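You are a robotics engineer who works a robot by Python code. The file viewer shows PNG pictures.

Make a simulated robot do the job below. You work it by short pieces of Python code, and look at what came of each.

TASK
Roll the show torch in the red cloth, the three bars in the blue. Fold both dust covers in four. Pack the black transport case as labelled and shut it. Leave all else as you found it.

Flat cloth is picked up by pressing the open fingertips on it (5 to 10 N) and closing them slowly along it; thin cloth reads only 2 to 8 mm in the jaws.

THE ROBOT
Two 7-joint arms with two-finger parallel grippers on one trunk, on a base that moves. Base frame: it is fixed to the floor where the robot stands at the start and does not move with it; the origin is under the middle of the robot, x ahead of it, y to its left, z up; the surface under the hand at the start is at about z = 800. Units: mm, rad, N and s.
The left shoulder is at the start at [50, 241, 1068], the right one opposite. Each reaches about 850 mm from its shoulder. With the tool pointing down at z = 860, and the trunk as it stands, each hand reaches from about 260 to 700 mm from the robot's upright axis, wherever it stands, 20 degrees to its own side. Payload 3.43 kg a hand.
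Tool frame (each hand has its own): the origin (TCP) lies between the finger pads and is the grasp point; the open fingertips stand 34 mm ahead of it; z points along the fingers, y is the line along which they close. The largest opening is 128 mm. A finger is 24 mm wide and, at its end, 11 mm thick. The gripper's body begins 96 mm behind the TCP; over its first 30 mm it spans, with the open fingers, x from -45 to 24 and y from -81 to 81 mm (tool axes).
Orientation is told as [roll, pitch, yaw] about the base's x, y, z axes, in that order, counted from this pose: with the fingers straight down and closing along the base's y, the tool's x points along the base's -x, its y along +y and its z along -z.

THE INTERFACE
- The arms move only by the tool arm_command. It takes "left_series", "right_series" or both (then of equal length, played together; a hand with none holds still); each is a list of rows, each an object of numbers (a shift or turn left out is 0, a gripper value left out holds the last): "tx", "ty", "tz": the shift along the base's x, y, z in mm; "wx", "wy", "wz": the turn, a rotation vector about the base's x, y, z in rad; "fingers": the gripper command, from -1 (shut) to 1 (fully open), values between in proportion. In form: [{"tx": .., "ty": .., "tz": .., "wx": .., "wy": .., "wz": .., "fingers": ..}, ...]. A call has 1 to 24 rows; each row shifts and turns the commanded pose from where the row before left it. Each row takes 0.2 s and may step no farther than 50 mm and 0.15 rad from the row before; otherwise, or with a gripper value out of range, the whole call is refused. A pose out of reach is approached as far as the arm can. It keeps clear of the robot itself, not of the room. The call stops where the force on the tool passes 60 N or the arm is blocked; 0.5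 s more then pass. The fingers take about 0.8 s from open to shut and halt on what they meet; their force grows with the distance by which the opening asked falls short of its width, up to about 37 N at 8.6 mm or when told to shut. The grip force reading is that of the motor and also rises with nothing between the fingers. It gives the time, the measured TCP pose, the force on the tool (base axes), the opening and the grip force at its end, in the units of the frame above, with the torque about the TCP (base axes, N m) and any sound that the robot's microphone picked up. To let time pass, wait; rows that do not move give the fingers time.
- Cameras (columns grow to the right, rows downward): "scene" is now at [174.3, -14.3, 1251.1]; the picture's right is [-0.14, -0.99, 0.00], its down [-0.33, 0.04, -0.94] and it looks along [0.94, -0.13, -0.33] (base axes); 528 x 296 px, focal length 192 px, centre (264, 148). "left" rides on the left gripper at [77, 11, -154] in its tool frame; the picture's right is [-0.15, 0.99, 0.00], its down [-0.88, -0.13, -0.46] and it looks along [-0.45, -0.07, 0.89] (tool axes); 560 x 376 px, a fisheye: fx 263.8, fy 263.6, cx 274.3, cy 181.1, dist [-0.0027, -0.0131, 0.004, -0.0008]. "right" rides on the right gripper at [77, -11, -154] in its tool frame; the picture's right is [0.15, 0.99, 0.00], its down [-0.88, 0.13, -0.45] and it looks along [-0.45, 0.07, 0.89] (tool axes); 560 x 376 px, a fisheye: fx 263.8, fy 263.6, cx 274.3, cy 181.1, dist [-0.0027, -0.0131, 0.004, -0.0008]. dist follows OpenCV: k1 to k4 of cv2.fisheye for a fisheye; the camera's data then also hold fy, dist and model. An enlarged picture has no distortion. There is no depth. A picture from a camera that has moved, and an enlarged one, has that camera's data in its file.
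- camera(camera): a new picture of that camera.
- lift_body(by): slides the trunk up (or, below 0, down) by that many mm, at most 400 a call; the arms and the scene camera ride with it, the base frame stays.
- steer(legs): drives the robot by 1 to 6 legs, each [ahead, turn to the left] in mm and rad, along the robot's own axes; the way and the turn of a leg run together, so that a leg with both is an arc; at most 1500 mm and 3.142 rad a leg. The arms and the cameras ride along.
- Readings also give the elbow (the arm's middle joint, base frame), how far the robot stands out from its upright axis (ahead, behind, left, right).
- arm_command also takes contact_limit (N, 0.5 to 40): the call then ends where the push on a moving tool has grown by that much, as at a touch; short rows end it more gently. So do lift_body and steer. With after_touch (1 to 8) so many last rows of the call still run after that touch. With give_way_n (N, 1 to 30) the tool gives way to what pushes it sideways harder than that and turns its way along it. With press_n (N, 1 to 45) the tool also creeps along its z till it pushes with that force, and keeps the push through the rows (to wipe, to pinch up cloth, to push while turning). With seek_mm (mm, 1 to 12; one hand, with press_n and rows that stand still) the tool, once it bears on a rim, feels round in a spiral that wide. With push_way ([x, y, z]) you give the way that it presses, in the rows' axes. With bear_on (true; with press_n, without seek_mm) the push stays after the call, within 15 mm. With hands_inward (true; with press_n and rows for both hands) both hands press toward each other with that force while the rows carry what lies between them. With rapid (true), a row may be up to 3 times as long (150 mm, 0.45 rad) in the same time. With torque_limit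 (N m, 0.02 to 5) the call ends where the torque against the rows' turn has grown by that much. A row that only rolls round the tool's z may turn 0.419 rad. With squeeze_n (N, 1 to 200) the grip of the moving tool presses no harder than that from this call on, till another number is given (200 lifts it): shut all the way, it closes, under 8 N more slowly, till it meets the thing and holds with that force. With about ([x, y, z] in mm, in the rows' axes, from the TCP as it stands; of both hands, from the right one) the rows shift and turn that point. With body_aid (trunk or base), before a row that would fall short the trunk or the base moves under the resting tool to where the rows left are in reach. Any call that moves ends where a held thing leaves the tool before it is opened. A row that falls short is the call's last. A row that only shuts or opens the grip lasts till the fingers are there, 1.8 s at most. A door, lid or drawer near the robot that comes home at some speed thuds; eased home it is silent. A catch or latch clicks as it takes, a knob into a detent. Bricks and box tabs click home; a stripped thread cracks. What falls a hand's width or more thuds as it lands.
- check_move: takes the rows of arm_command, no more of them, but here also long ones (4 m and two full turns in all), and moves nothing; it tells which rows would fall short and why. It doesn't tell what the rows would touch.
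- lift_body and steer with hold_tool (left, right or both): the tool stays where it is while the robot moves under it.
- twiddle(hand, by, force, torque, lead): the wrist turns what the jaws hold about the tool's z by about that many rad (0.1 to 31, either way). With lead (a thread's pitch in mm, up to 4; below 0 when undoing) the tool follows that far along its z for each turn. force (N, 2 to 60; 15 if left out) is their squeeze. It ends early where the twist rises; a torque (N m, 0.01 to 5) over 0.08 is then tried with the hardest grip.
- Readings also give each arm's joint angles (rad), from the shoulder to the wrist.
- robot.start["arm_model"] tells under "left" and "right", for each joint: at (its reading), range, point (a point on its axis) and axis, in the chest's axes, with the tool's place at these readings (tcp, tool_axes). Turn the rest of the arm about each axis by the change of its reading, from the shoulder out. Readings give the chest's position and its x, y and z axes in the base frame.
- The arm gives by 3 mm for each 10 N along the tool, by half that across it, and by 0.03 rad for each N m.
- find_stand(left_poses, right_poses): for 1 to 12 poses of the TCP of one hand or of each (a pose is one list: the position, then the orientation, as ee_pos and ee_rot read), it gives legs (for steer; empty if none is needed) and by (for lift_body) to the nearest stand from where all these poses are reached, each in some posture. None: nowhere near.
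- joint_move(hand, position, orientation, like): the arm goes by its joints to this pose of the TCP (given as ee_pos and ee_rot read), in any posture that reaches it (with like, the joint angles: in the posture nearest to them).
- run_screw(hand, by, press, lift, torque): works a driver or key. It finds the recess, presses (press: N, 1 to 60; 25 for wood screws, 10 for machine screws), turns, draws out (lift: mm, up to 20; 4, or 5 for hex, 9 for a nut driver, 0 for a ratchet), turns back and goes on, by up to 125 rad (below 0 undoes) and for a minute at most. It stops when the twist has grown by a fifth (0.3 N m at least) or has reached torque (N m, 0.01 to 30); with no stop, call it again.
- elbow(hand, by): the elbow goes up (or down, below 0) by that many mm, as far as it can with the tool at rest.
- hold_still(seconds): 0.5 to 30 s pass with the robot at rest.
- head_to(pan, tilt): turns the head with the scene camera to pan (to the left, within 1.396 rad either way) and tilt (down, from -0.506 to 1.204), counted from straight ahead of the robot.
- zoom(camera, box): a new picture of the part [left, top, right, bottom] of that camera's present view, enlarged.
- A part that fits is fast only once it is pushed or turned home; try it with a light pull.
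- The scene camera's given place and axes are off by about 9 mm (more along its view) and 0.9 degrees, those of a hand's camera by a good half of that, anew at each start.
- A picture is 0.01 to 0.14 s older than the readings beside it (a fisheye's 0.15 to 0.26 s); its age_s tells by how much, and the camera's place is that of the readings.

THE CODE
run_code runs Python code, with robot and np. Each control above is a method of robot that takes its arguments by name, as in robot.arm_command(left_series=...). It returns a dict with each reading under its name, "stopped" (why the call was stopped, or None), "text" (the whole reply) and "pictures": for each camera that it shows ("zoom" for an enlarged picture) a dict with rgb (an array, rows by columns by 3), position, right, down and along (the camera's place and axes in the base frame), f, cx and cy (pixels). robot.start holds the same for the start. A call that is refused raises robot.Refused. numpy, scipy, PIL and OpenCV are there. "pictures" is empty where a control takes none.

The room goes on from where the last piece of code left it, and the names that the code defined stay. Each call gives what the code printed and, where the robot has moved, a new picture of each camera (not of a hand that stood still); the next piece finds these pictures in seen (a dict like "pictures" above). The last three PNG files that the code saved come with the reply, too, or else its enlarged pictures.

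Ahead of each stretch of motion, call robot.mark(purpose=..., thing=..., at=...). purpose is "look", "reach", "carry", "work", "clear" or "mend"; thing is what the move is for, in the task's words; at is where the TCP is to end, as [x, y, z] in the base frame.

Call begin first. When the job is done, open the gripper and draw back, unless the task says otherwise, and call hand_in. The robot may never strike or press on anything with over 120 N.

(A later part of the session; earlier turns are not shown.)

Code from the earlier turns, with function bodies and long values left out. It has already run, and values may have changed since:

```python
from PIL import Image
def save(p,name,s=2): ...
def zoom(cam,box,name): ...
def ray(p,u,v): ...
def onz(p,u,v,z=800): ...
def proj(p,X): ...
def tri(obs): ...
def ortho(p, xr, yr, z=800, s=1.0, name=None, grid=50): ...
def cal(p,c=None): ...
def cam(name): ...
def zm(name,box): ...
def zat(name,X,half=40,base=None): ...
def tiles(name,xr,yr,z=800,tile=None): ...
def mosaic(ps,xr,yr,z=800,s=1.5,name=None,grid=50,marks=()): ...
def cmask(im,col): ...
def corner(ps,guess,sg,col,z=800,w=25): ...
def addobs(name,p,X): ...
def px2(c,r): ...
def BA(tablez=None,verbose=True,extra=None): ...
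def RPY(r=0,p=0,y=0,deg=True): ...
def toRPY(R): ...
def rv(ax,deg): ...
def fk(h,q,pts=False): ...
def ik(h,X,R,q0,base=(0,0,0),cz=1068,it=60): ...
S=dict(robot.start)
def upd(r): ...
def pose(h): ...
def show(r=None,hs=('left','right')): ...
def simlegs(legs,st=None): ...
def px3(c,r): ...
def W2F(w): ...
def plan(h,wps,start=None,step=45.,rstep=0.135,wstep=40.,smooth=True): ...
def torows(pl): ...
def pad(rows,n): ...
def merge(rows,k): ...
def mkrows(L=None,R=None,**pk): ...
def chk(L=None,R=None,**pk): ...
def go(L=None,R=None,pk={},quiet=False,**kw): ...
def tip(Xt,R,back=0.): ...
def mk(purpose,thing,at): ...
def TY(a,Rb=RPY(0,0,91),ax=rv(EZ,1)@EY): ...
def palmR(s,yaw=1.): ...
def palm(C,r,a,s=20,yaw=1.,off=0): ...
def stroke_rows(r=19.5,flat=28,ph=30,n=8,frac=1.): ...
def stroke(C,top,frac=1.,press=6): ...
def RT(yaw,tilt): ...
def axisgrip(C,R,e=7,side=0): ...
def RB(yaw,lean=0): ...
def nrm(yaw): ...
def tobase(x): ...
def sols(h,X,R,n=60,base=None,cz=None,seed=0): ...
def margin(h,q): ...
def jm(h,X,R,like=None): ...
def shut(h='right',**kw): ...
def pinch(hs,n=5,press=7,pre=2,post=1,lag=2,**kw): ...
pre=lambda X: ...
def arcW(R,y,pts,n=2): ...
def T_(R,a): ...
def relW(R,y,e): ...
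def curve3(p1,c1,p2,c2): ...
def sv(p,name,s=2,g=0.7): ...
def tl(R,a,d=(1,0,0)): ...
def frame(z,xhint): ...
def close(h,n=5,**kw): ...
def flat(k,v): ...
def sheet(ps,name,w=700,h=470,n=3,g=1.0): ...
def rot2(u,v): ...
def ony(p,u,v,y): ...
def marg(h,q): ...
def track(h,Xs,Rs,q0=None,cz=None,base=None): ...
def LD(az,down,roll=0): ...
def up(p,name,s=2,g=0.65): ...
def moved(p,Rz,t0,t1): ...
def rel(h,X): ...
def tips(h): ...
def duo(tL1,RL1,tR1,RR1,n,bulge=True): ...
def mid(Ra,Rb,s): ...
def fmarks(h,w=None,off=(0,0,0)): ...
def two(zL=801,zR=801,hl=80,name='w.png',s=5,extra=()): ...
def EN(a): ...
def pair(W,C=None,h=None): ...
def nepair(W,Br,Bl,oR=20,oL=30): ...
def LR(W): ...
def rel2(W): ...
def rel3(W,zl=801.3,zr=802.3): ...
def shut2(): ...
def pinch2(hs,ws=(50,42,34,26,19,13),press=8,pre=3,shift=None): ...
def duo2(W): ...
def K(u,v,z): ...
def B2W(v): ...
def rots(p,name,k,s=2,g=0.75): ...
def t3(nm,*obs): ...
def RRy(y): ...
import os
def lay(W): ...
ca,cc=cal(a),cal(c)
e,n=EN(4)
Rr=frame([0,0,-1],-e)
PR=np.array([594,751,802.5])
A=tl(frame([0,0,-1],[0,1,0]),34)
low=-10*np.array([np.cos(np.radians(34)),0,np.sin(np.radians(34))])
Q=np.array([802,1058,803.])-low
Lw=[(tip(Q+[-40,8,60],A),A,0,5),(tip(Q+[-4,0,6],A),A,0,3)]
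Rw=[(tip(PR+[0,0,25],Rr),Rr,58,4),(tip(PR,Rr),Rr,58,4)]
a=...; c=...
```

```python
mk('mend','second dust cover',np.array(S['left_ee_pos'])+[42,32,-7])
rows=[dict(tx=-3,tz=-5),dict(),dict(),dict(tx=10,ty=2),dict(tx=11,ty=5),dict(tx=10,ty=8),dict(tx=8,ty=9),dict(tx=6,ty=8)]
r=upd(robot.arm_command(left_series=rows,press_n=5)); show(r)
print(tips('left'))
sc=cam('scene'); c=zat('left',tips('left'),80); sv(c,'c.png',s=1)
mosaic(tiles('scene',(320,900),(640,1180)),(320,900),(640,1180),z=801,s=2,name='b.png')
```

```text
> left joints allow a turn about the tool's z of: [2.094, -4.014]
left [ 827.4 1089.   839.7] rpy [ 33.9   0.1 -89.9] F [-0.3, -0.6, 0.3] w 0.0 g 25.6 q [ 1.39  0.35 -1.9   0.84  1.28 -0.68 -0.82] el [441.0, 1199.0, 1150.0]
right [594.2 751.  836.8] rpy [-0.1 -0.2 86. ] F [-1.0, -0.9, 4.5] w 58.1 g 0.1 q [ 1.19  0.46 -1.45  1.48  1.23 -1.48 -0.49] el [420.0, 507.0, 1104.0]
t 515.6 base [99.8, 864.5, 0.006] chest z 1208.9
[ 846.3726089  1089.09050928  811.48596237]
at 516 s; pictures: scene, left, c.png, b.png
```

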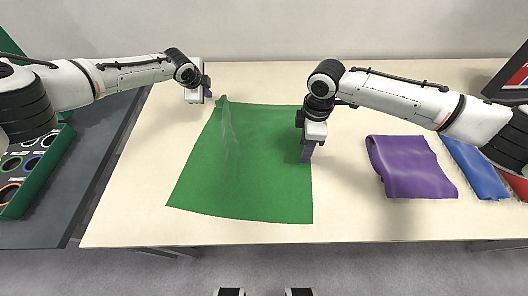

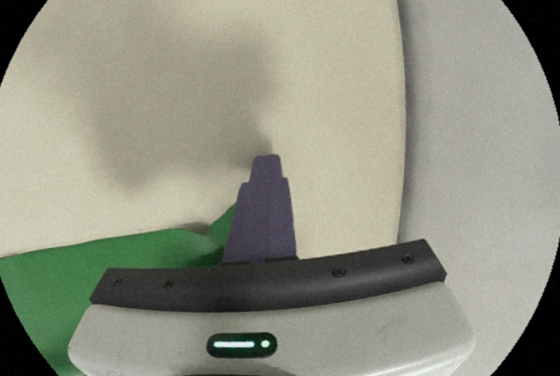

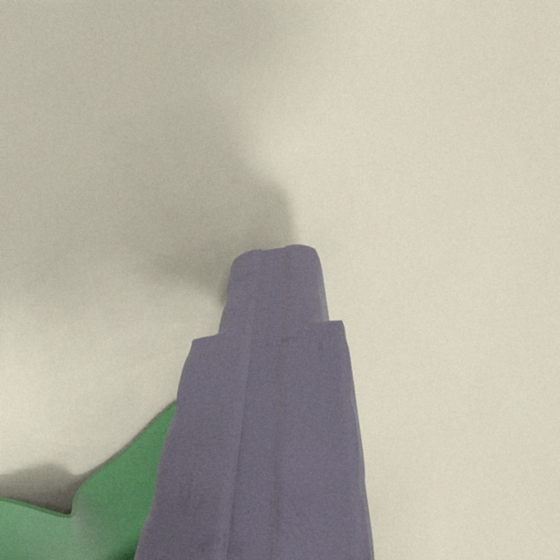

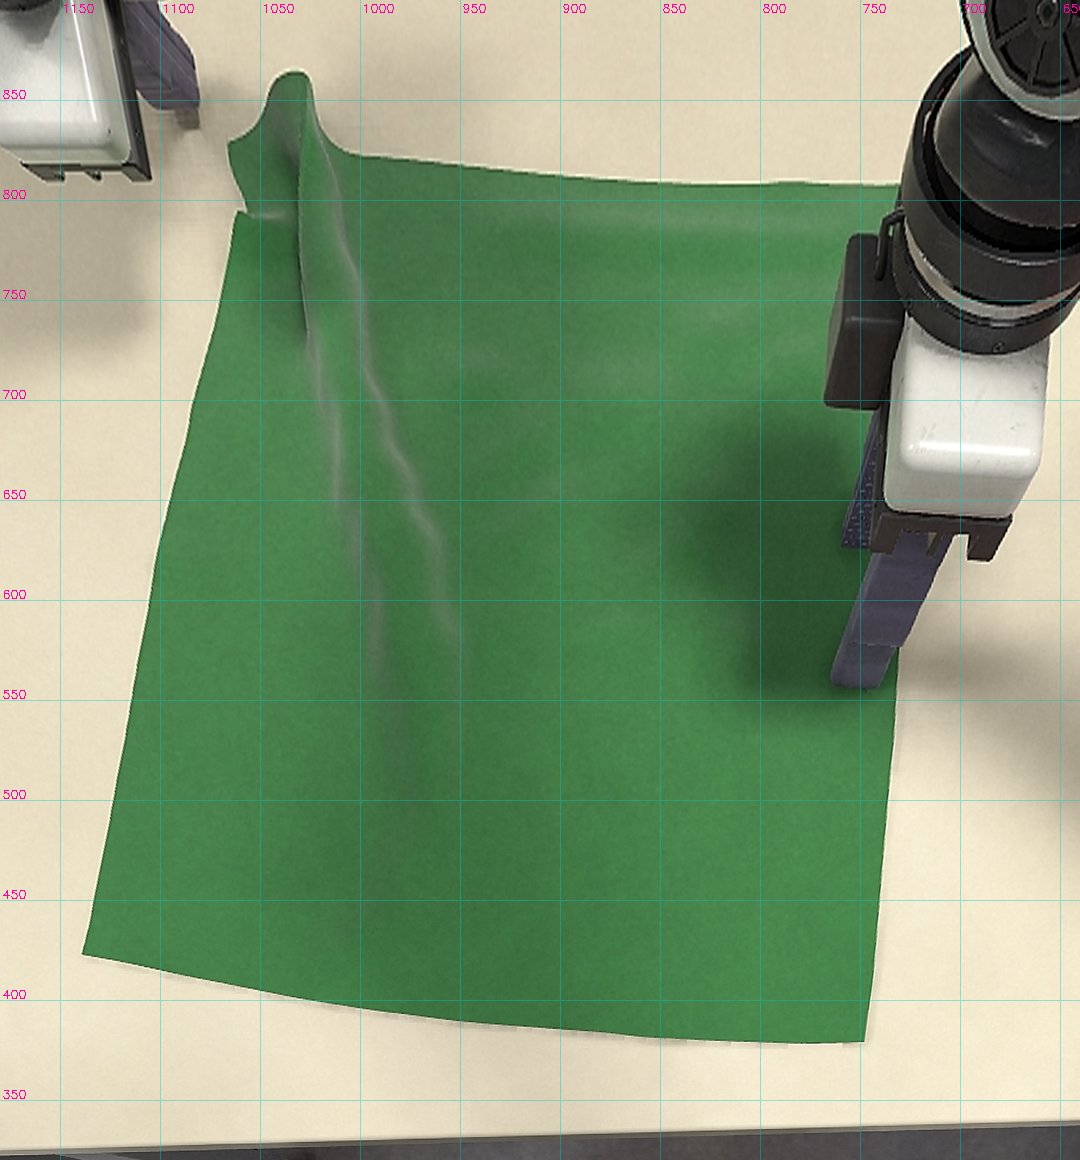

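```python
sc=cam('scene'); X=[805,1045,812]
a=zat('scene',X,16,sc); c=zat('left',X,50); d=zat('right',X,30)
sheet([a,c,d],'a.png',w=900,h=620,n=2,g=0.6)
mosaic([a],(750,880),(980,1110),z=803,s=6,name='b.png',grid=10)
```

```text
at 516 s; pictures: a.png, b.png
```

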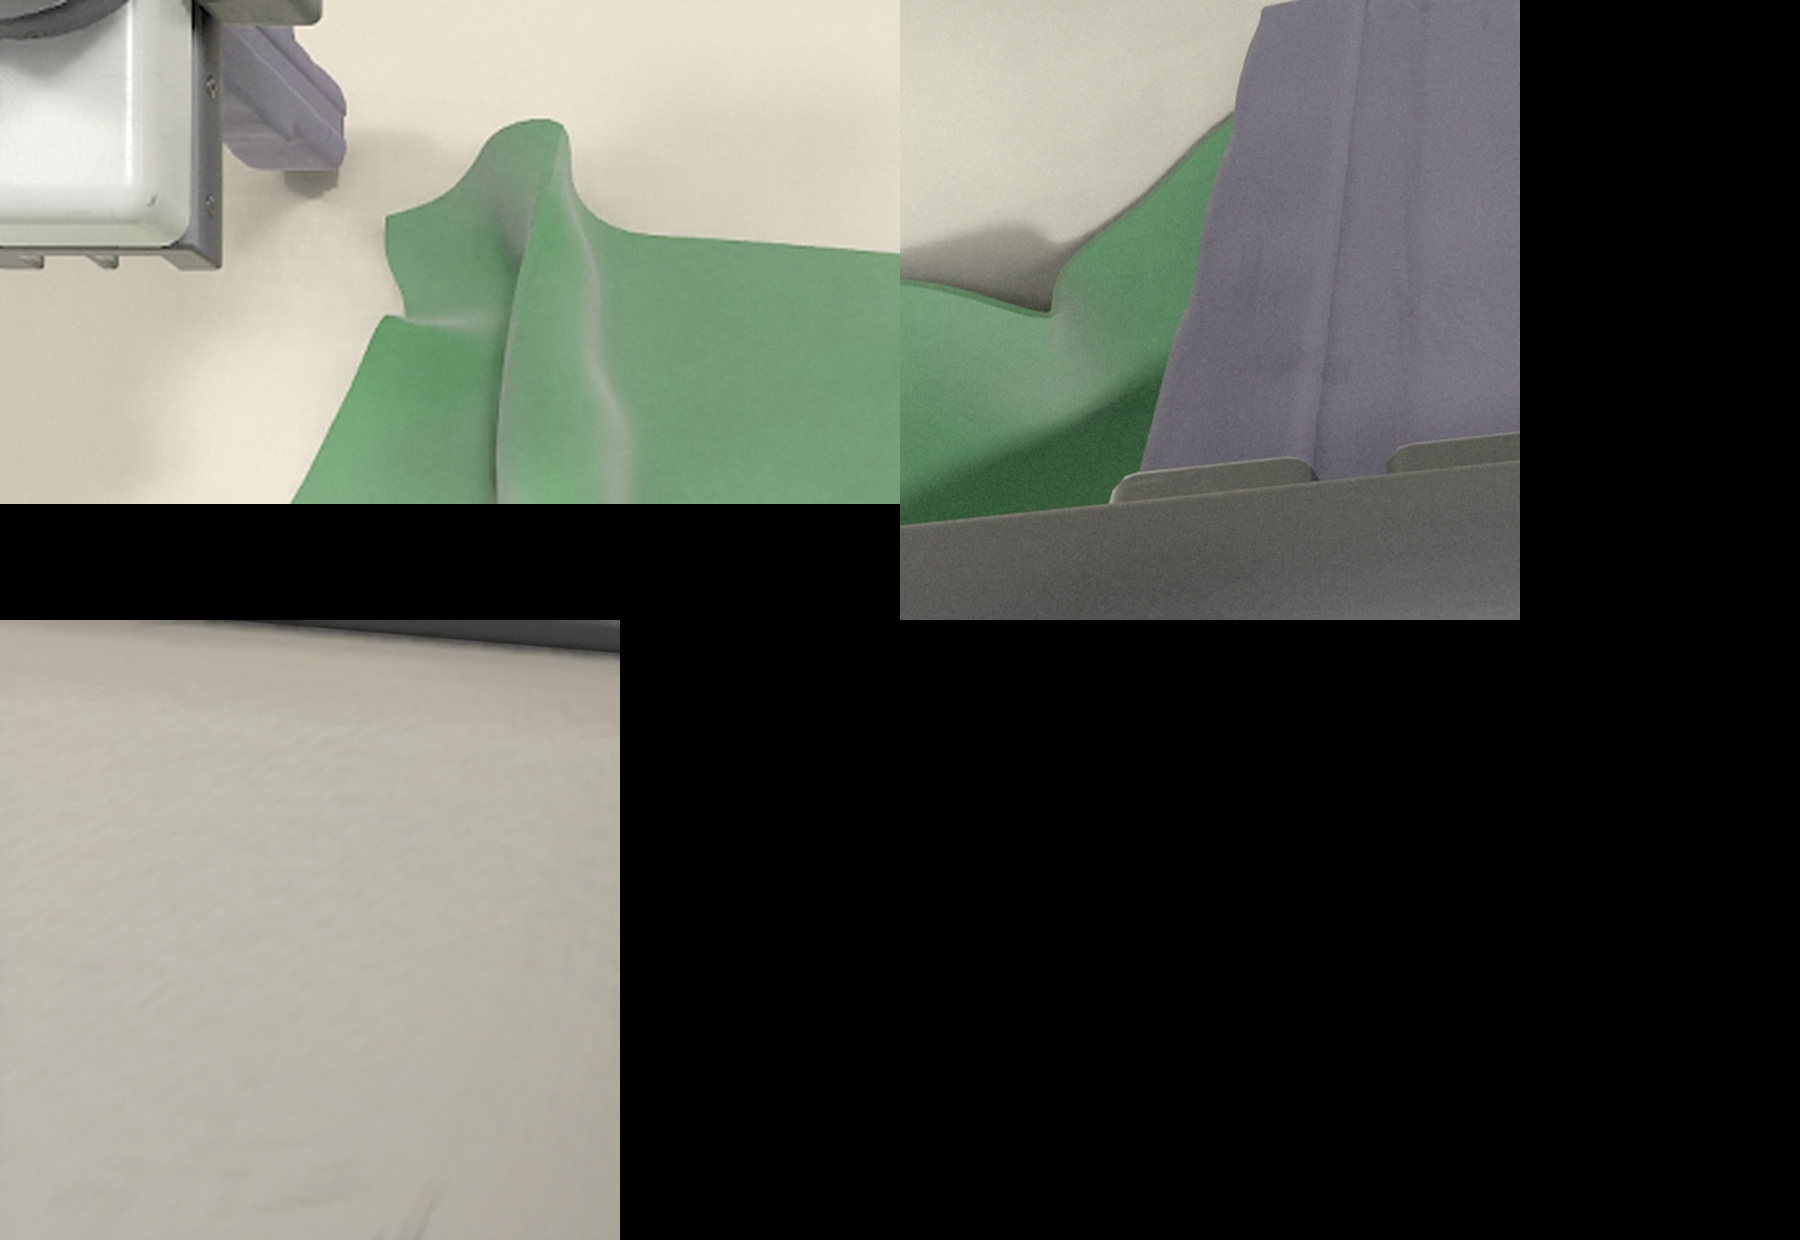

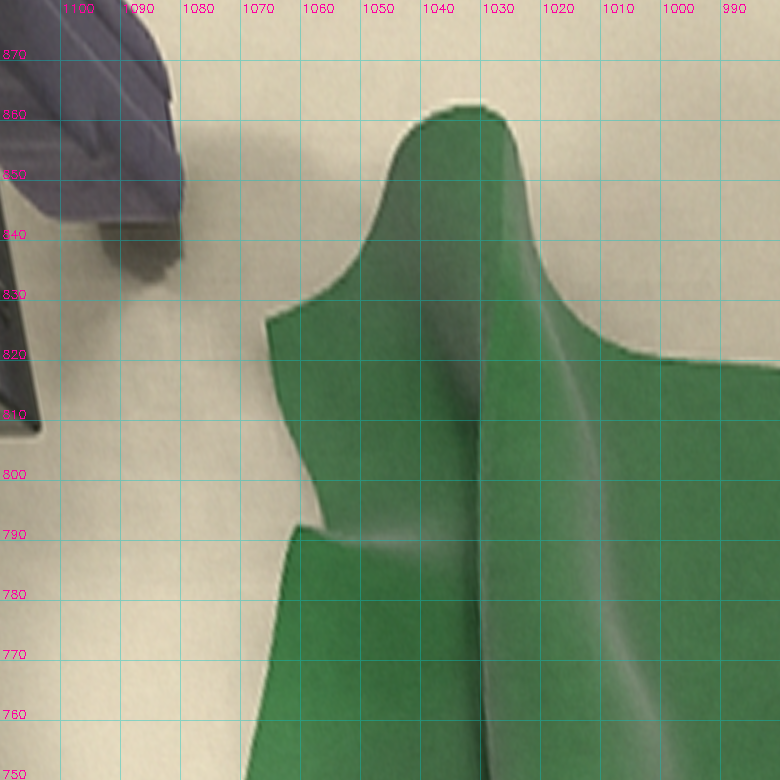

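```python
Q=np.array([822,1054,806.])
Lw=[(tip([832,1076,826],A),A,0,2),(tip(Q+[-1,3,15],A),A,0,2),(tip(Q,A),A,0,3)]
mk('mend','second dust cover',Lw[-1][0]); go(Lw); print(tips('left'))
sc=cam('scene'); a=zat('scene',Q,18,sc); c=zat('left',Q,50); sheet([a,c],'a.png',w=900,h=700,n=2,g=0.6)
```

```text
> left joints allow a turn about the tool's z of: [2.443, -4.538]
left [ 802.9 1054.   835.2] rpy [ 34.    0.1 -89.8] F [-0.3, 0.3, 4.4] w 0.0 g 25.6 q [ 1.41  0.36 -1.92  1.    1.13 -0.72 -0.59] el [441.0, 1202.0, 1153.0]
t 517.5 base [99.8, 864.5, 0.006] chest z 1208.9
[ 821.90059448 1054.1285234   807.00494917]
at 517 s; pictures: scene, left, a.png
```

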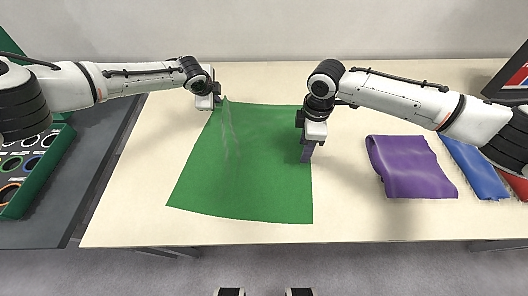

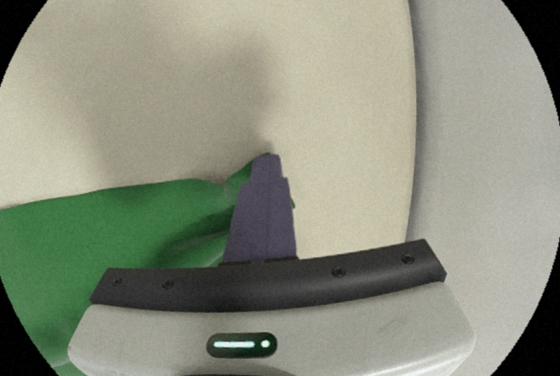

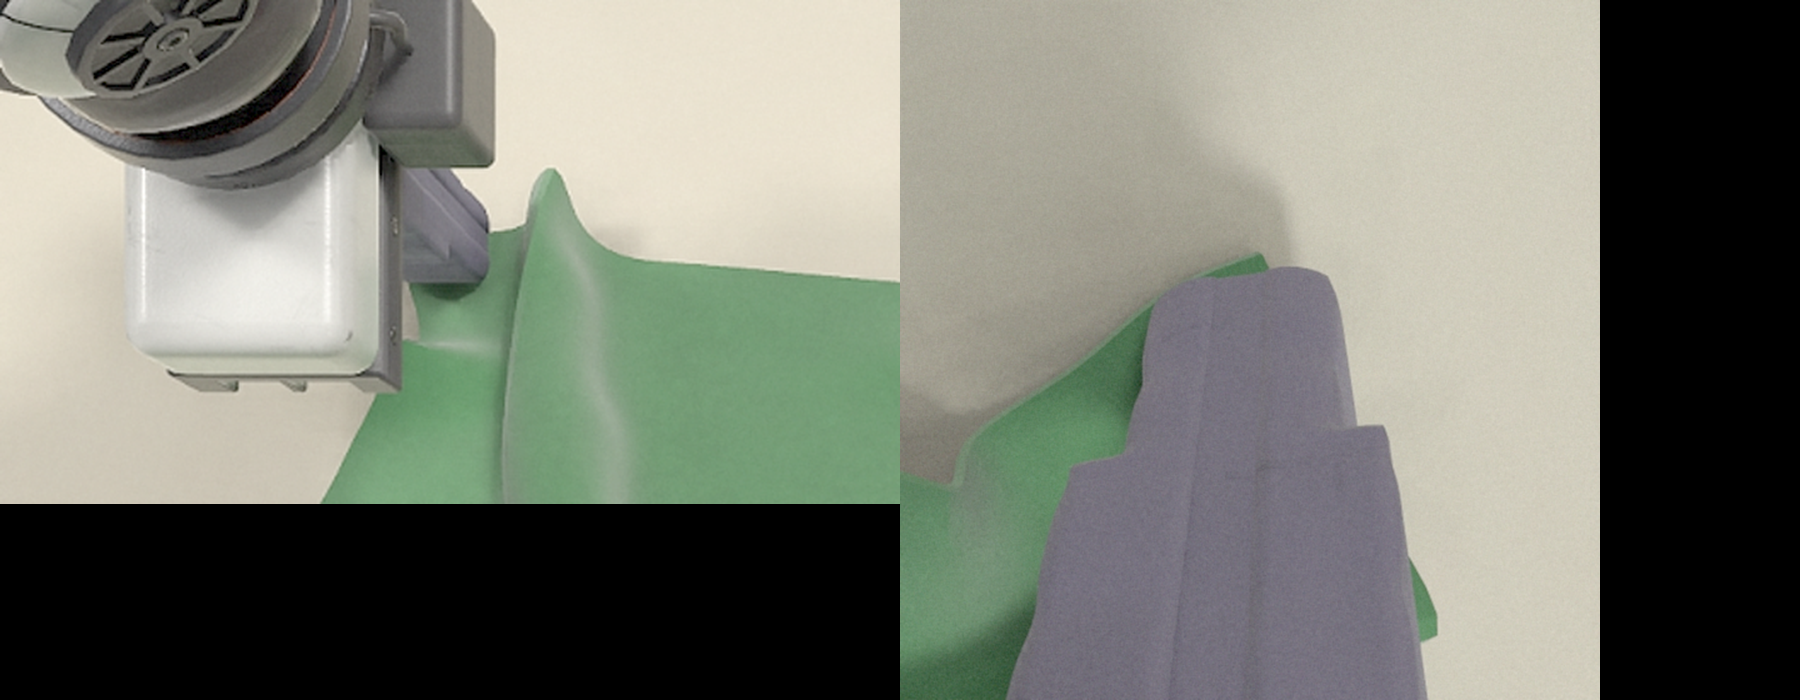

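```python
mk('mend','second dust cover',np.array(S['left_ee_pos'])+[18,39,-1])
rows=[dict(tz=-1.2,ty=3,tx=1),dict(tx=4,ty=8),dict(tx=4,ty=9),dict(tx=4,ty=9),dict(tx=3,ty=6),dict(tx=2,ty=4)]
r=upd(robot.arm_command(left_series=rows)); show(r)
print(tips('left'))
sc=cam('scene'); c=zat('left',tips('left'),80); sv(c,'c.png',s=1)
mosaic(tiles('scene',(320,900),(640,1180)),(320,900),(640,1180),z=801,s=2,name='b.png')
```

```text
> left joints allow a turn about the tool's z of: [2.269, -4.014]
left [ 820.9 1092.2  835. ] rpy [ 34.1  -0.1 -89.9] F [-1.0, -3.9, 4.7] w 0.0 g 25.7 q [ 1.38  0.38 -1.88  0.88  1.23 -0.68 -0.79] el [437.0, 1208.0, 1147.0]
right [594.  750.9 836.8] rpy [-0.2 -0.2 86. ] F [-0.5, -0.5, 4.3] w 58.1 g 0.1 q [ 1.18  0.46 -1.45  1.48  1.23 -1.48 -0.49] el [420.0, 507.0, 1104.0]
t 518.9 base [99.8, 864.5, 0.006] chest z 1208.9
[ 839.95736806 1092.17791915  806.84300735]
at 519 s; pictures: scene, left, c.png, b.png
```

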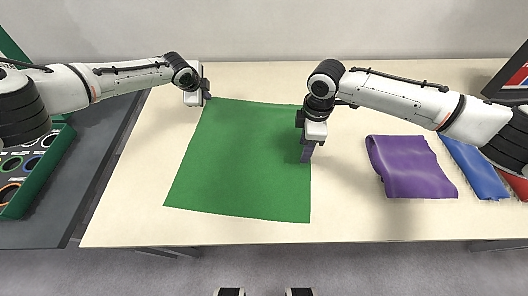

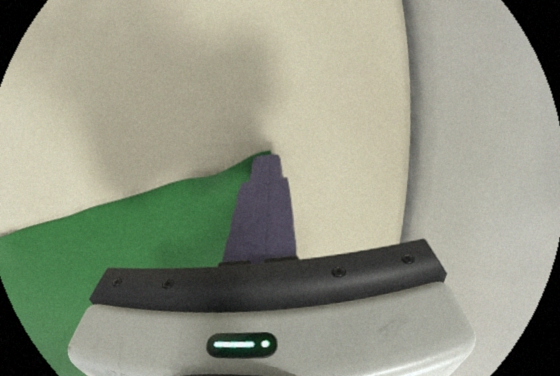

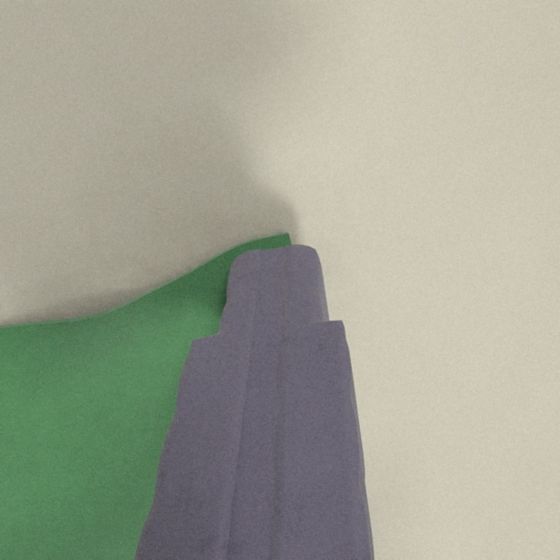

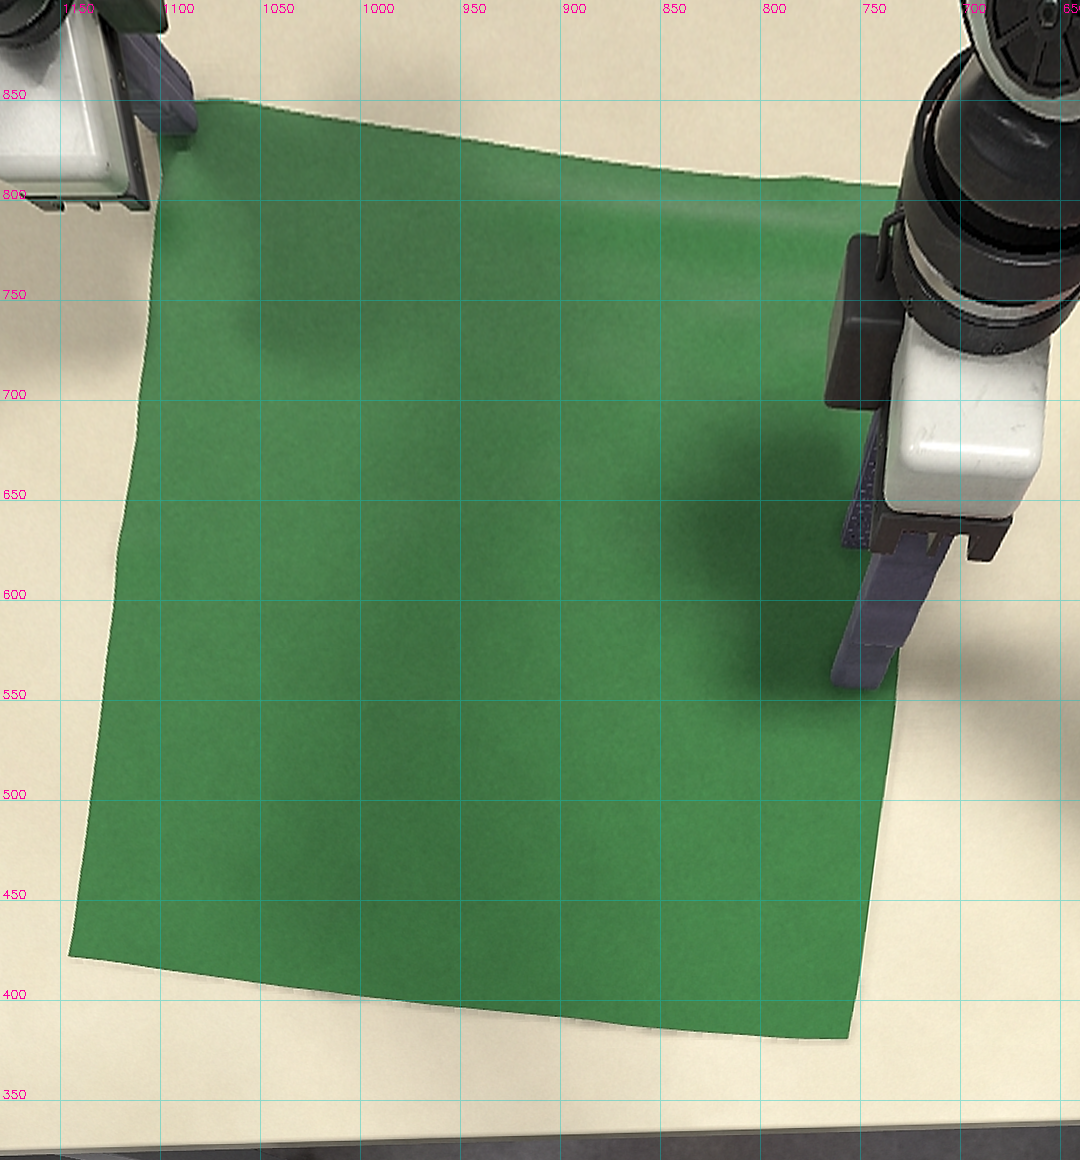

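```python
e,n=EN(6); Rl=frame([0,0,-1],e)
PL=np.array([633.5,1099,802.5]); t0=tips('left')
Lw=[(tip(t0+[-2,0,16],A),A,0,2),(tip([760,1096,860],mid(A,Rl,.4)),mid(A,Rl,.4),40,3),(tip(PL+[10,0,40],Rl),Rl,58,4),(tip(PL+[0,0,14],Rl),Rl,58,2)]
if chk(Lw):
    mk('reach','second dust cover',tip(PL,Rl)); go(Lw)
    mosaic(tiles('left',(380,900),(980,1190)),(380,900),(980,1190),z=801,s=2.2,name='b.png',marks=fmarks('left'))
    mosaic(tiles('right',(340,860),(690,900)),(340,860),(690,900),z=801,s=2.2,name='c.png',marks=fmarks('right'))
    a_,b_=Image.open('b.png'),Image.open('c.png'); W_=Image.new('RGB',(a_.width+b_.width,a_.height)); W_.paste(a_,(0,0)); W_.paste(b_,(a_.width,0)); W_.save('a.png'); os.remove('b.png'); os.remove('c.png')
```

```text
11 rows (x1): every row is in reach
  > left joints allow a turn about the tool's z of: [1.92, -4.014]
left [ 633.4 1100.5  847.7] rpy [ -0.3   0.3 -96.2] F [0.6, 0.8, 1.1] w 57.8 g 0.1 q [ 1.52  0.61 -1.9   1.35  1.61 -1.22 -0.94] el [412.0, 1273.0, 1188.0]
t 521.5 base [99.8, 864.5, 0.006] chest z 1207.5
at 522 s; pictures: scene, left, a.png
```

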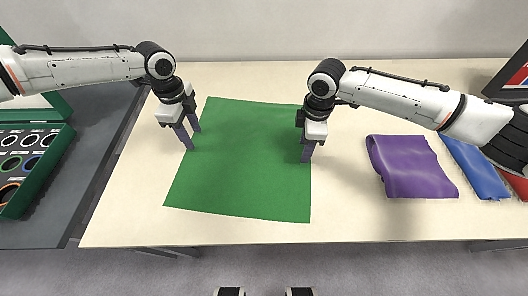

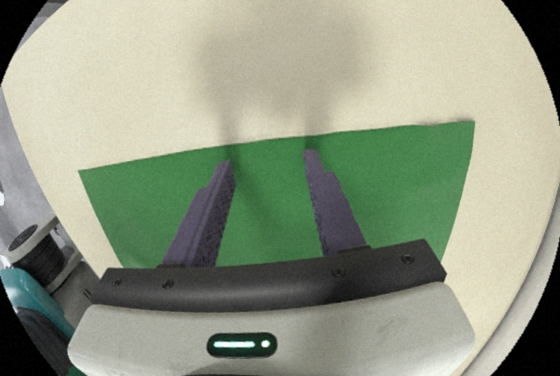

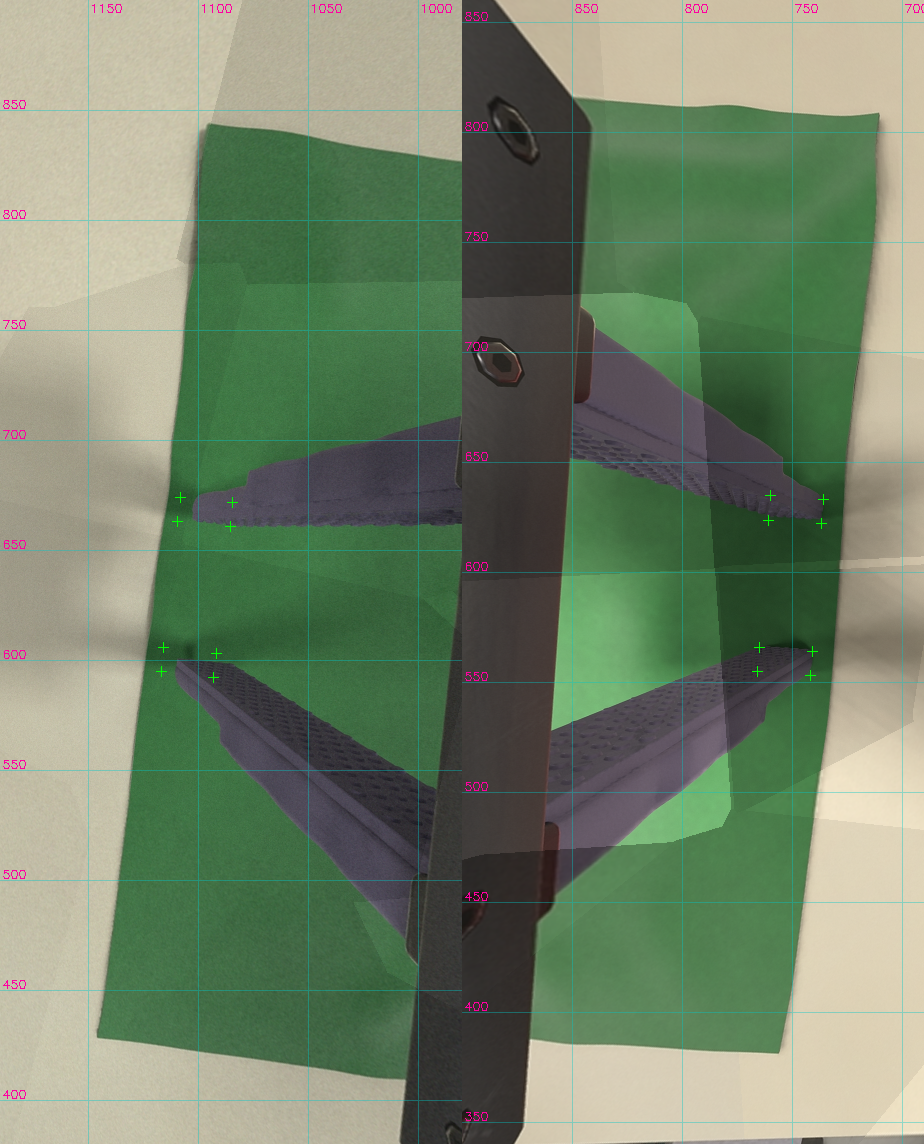

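```python
PL=np.array([634,1097,802.5])
mk('reach','second dust cover',tip(PL,Rl)); go([(tip(PL,Rl),Rl,58,2)],quiet=True)
mk('work','second dust cover',tip(PL,Rl))
pinch2(['left','right'],pre=2)
two(); os.remove('tmp.png')
```

```text
> left joints allow a turn about the tool's z of: [1.92, -3.84]
  > right joints allow a turn about the tool's z of: [4.014, -2.443]
left [ 634.6 1096.4  835.4] rpy [  0.5  -0.3 -95.8] F [-1.2, -0.5, 8.1] w 2.7 g 36.8 q [ 1.5   0.6  -1.92  1.34  1.6  -1.17 -0.94] el [414.0, 1269.0, 1184.0]
right [593.5 751.1 836.6] rpy [-0.3 -0.2 86.1] F [-0.4, 0.1, 8.9] w 2.3 g 36.9 q [ 1.18  0.46 -1.44  1.48  1.23 -1.48 -0.49] el [419.0, 507.0, 1104.0]
t 526.0 base [99.8, 864.5, 0.006] chest z 1210.1
at 526 s; pictures: scene, right, left, w.png
```

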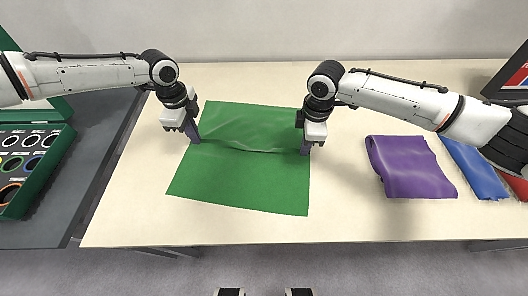

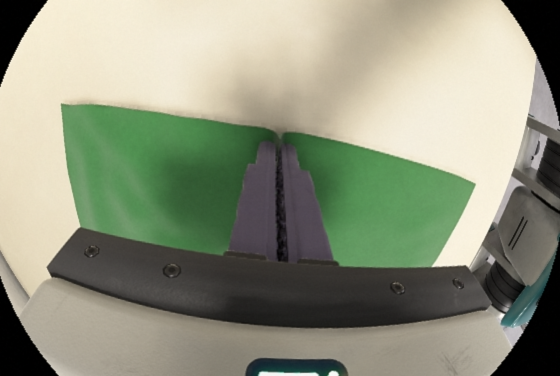

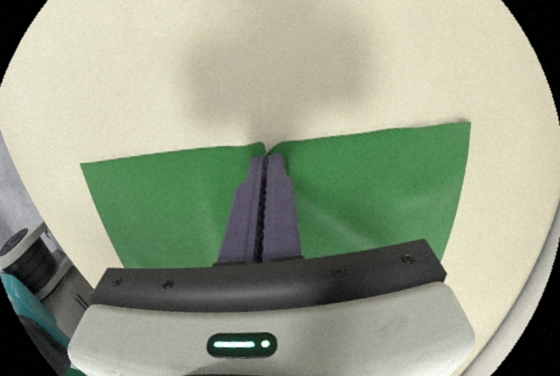

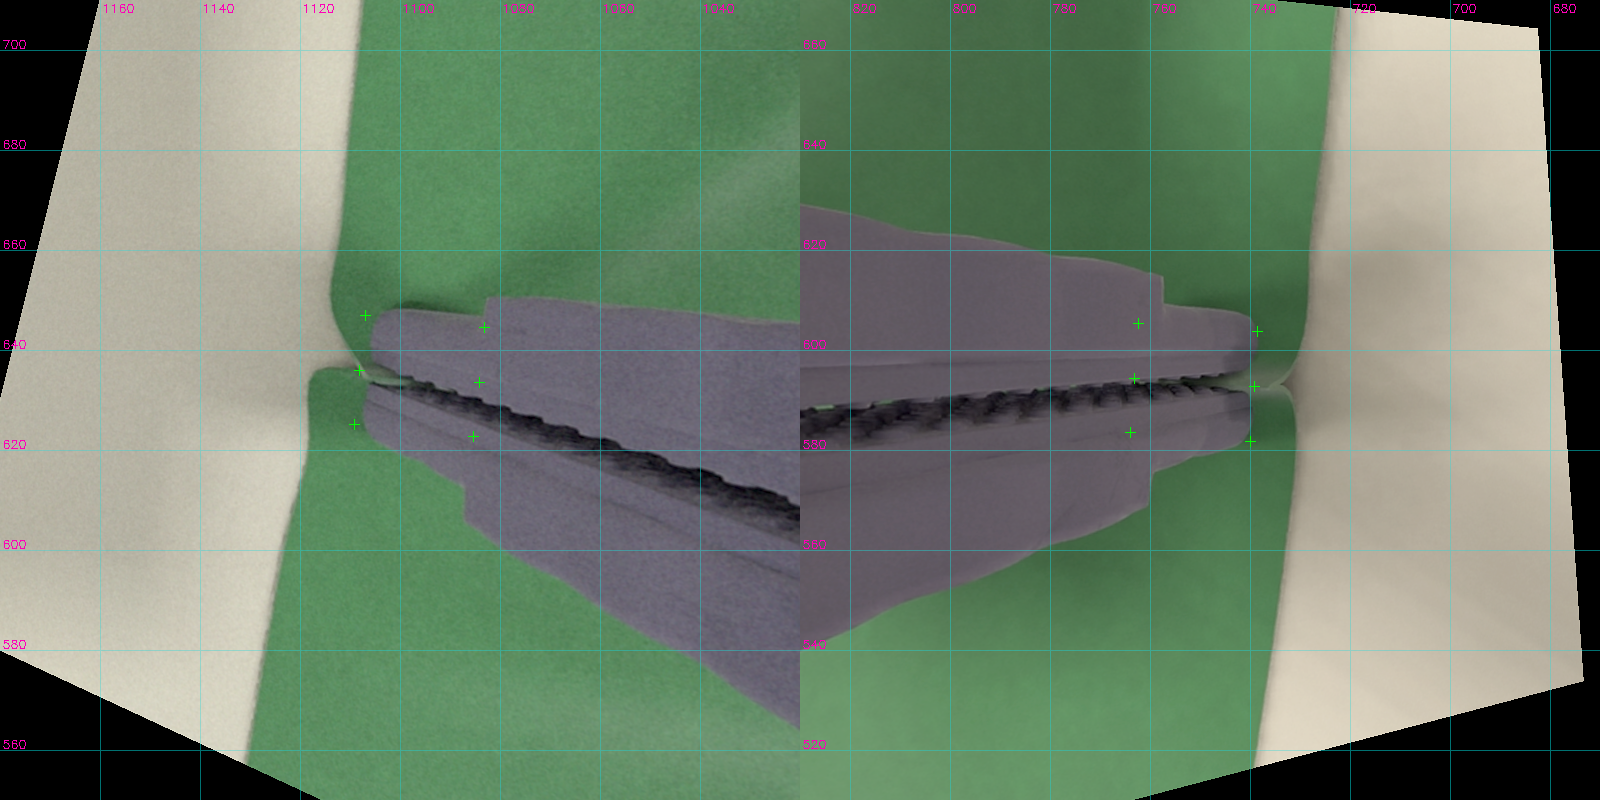

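```python
tL,tR=tips('left'),tips('right'); C0=(tL+tR)/2; d=tL-tR; hw=np.hypot(d[0],d[1])/2; az0=np.degrees(np.arctan2(d[1],d[0])); print(C0,hw,az0)
SK=32; e,n=EN(SK); Rl=frame([0,0,-1],e); Rr=frame([0,0,-1],-e); Cc=np.array([562,925,800.])
c1=Cc+115*n
hw+=1
W=[(C0[0],C0[1],14,az0,0,1),(C0[0]+3,C0[1]-2,110,az0-2,1,3),(C0[0]+15,C0[1]-15,190,az0-8,4,3),(c1[0],c1[1],214,90-SK,8,4)]
L,R=duo2(W)
L2,R2=pair([(115,197,8,2),(95,165,10,2),(20,92,12,4),(-52,28,15,4),(-72,9,15,2)],h=hw+1)
if chk(L+L2,R+R2):
    mk('work','second dust cover',L[-1][0]); go(L,R,squeeze_n=200)
    sc=cam('scene'); a=zat('scene',[c1[0],c1[1],900],75,sc); b=zat('left',[c1[0]+80,c1[1]+150,880],90); c=zat('right',[c1[0]-80,c1[1]-150,880],90)
    sheet([a,b,c],'a.png',w=900,h=620,n=2,g=0.7)
```

```text
[614.28303876 923.71206567 802.00124948] 173.7141567292043 83.18811786246913
25 rows (x2): every row is in reach
  > left joints allow a turn about the tool's z of: [1.396, -4.712]
  > right joints allow a turn about the tool's z of: [2.793, -3.142]
left [ 747.6 1014.5 1043.6] rpy [   7.6    0.2 -121.9] F [-1.8, 1.3, -1.5] w 2.7 g 37.1 q [ 1.74  0.23 -1.7   0.77  1.75 -1.49 -1.61] el [451.0, 1163.0, 1257.0]
right [ 563.5  718.1 1044.5] rpy [-7.7  0.1 57.7] F [-0.2, 0.2, 0.7] w 2.3 g 36.7 q [ 1.6   0.61 -1.38  1.82  1.51 -1.79  0.19] el [418.0, 465.0, 1219.0]
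t 528.7 base [99.8, 864.5, 0.006] chest z 1208.1
at 530 s; pictures: scene, right, left, a.png
```

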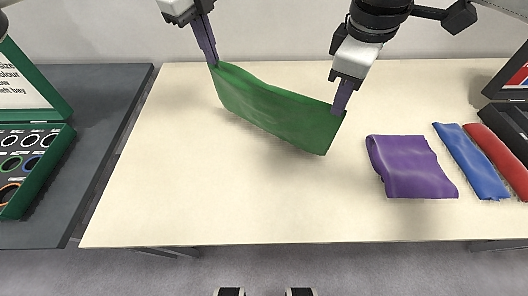

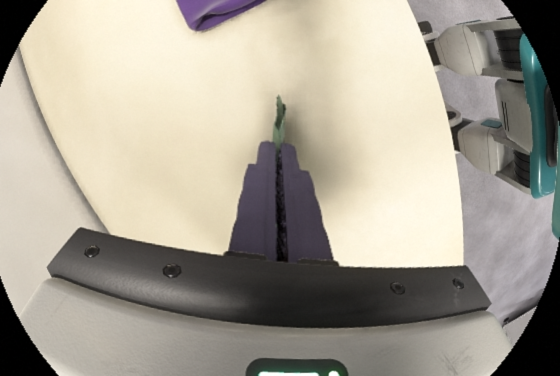

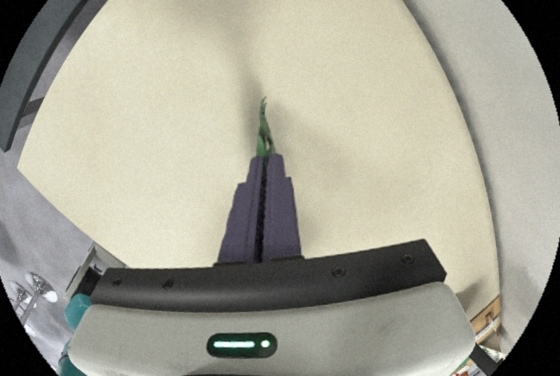

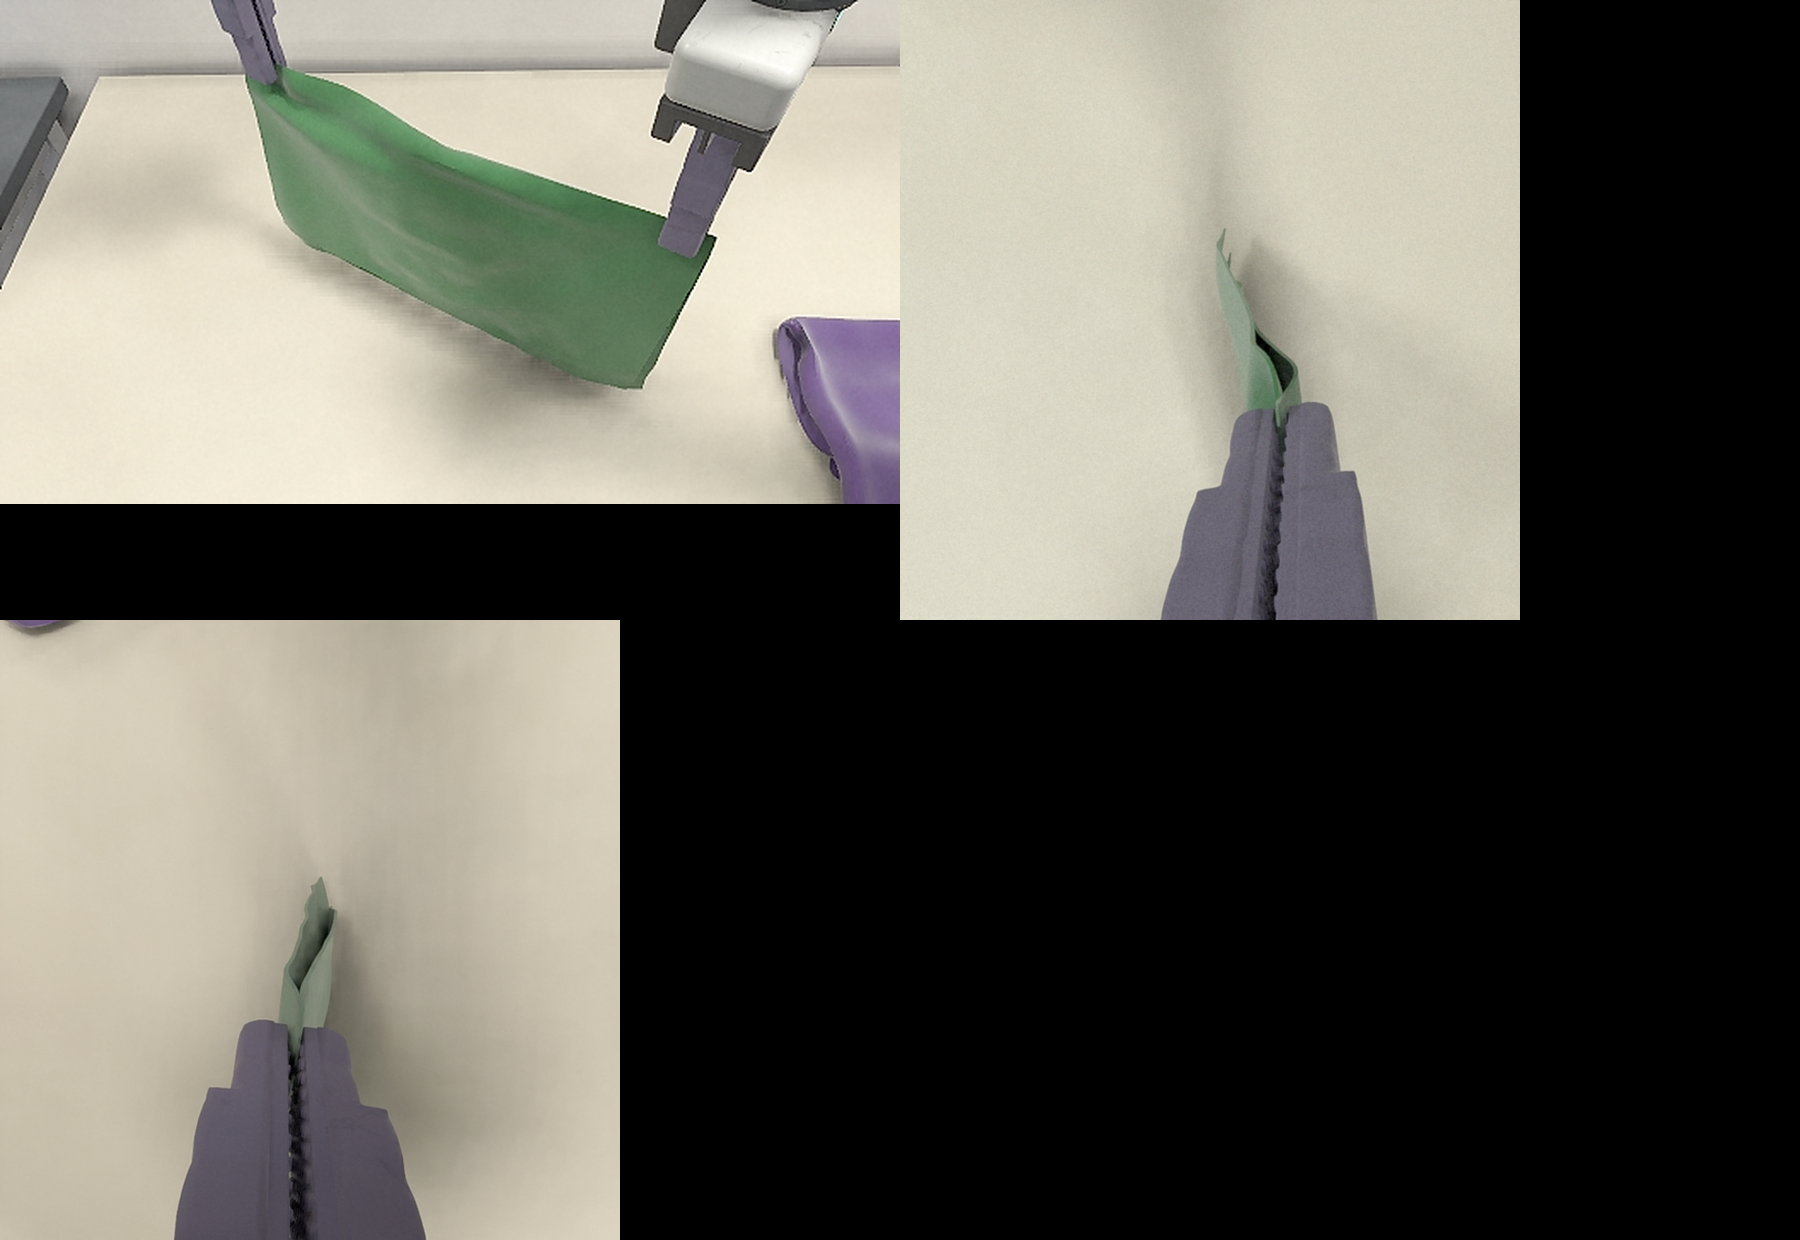

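```python
L2,R2=pair([(112,196,8,1),(92,165,10,2),(16,92,12,4),(-56,28,15,4),(-77,9,15,2)],h=hw+1)
mk('work','second dust cover',L2[-1][0]); go(L2,R2)
mosaic(tiles('scene',(340,860),(620,1220)),(340,860),(620,1220),z=803,s=2,name='b.png')
```

```text
> left joints allow a turn about the tool's z of: [1.745, -4.189]
  > right joints allow a turn about the tool's z of: [2.269, -4.189]
left [ 582.5 1119.6  842.1] rpy [  14.7   -0.2 -122.1] F [0.5, -0.4, 1.2] w 2.7 g 36.9 q [ 1.51  0.96 -1.94  1.81  1.34 -0.93 -1.2 ] el [341.0, 1352.0, 1189.0]
right [396.9 821.1 841.7] rpy [-14.8   0.   58.3] F [-0.1, -1.8, 2.4] w 2.3 g 37.1 q [ 1.2   0.26 -1.78  2.14  0.95 -1.73  0.91] el [436.0, 567.0, 1094.0]
t 532.8 base [99.8, 864.5, 0.006] chest z 1208.1
at 533 s; pictures: scene, right, left, b.png
```

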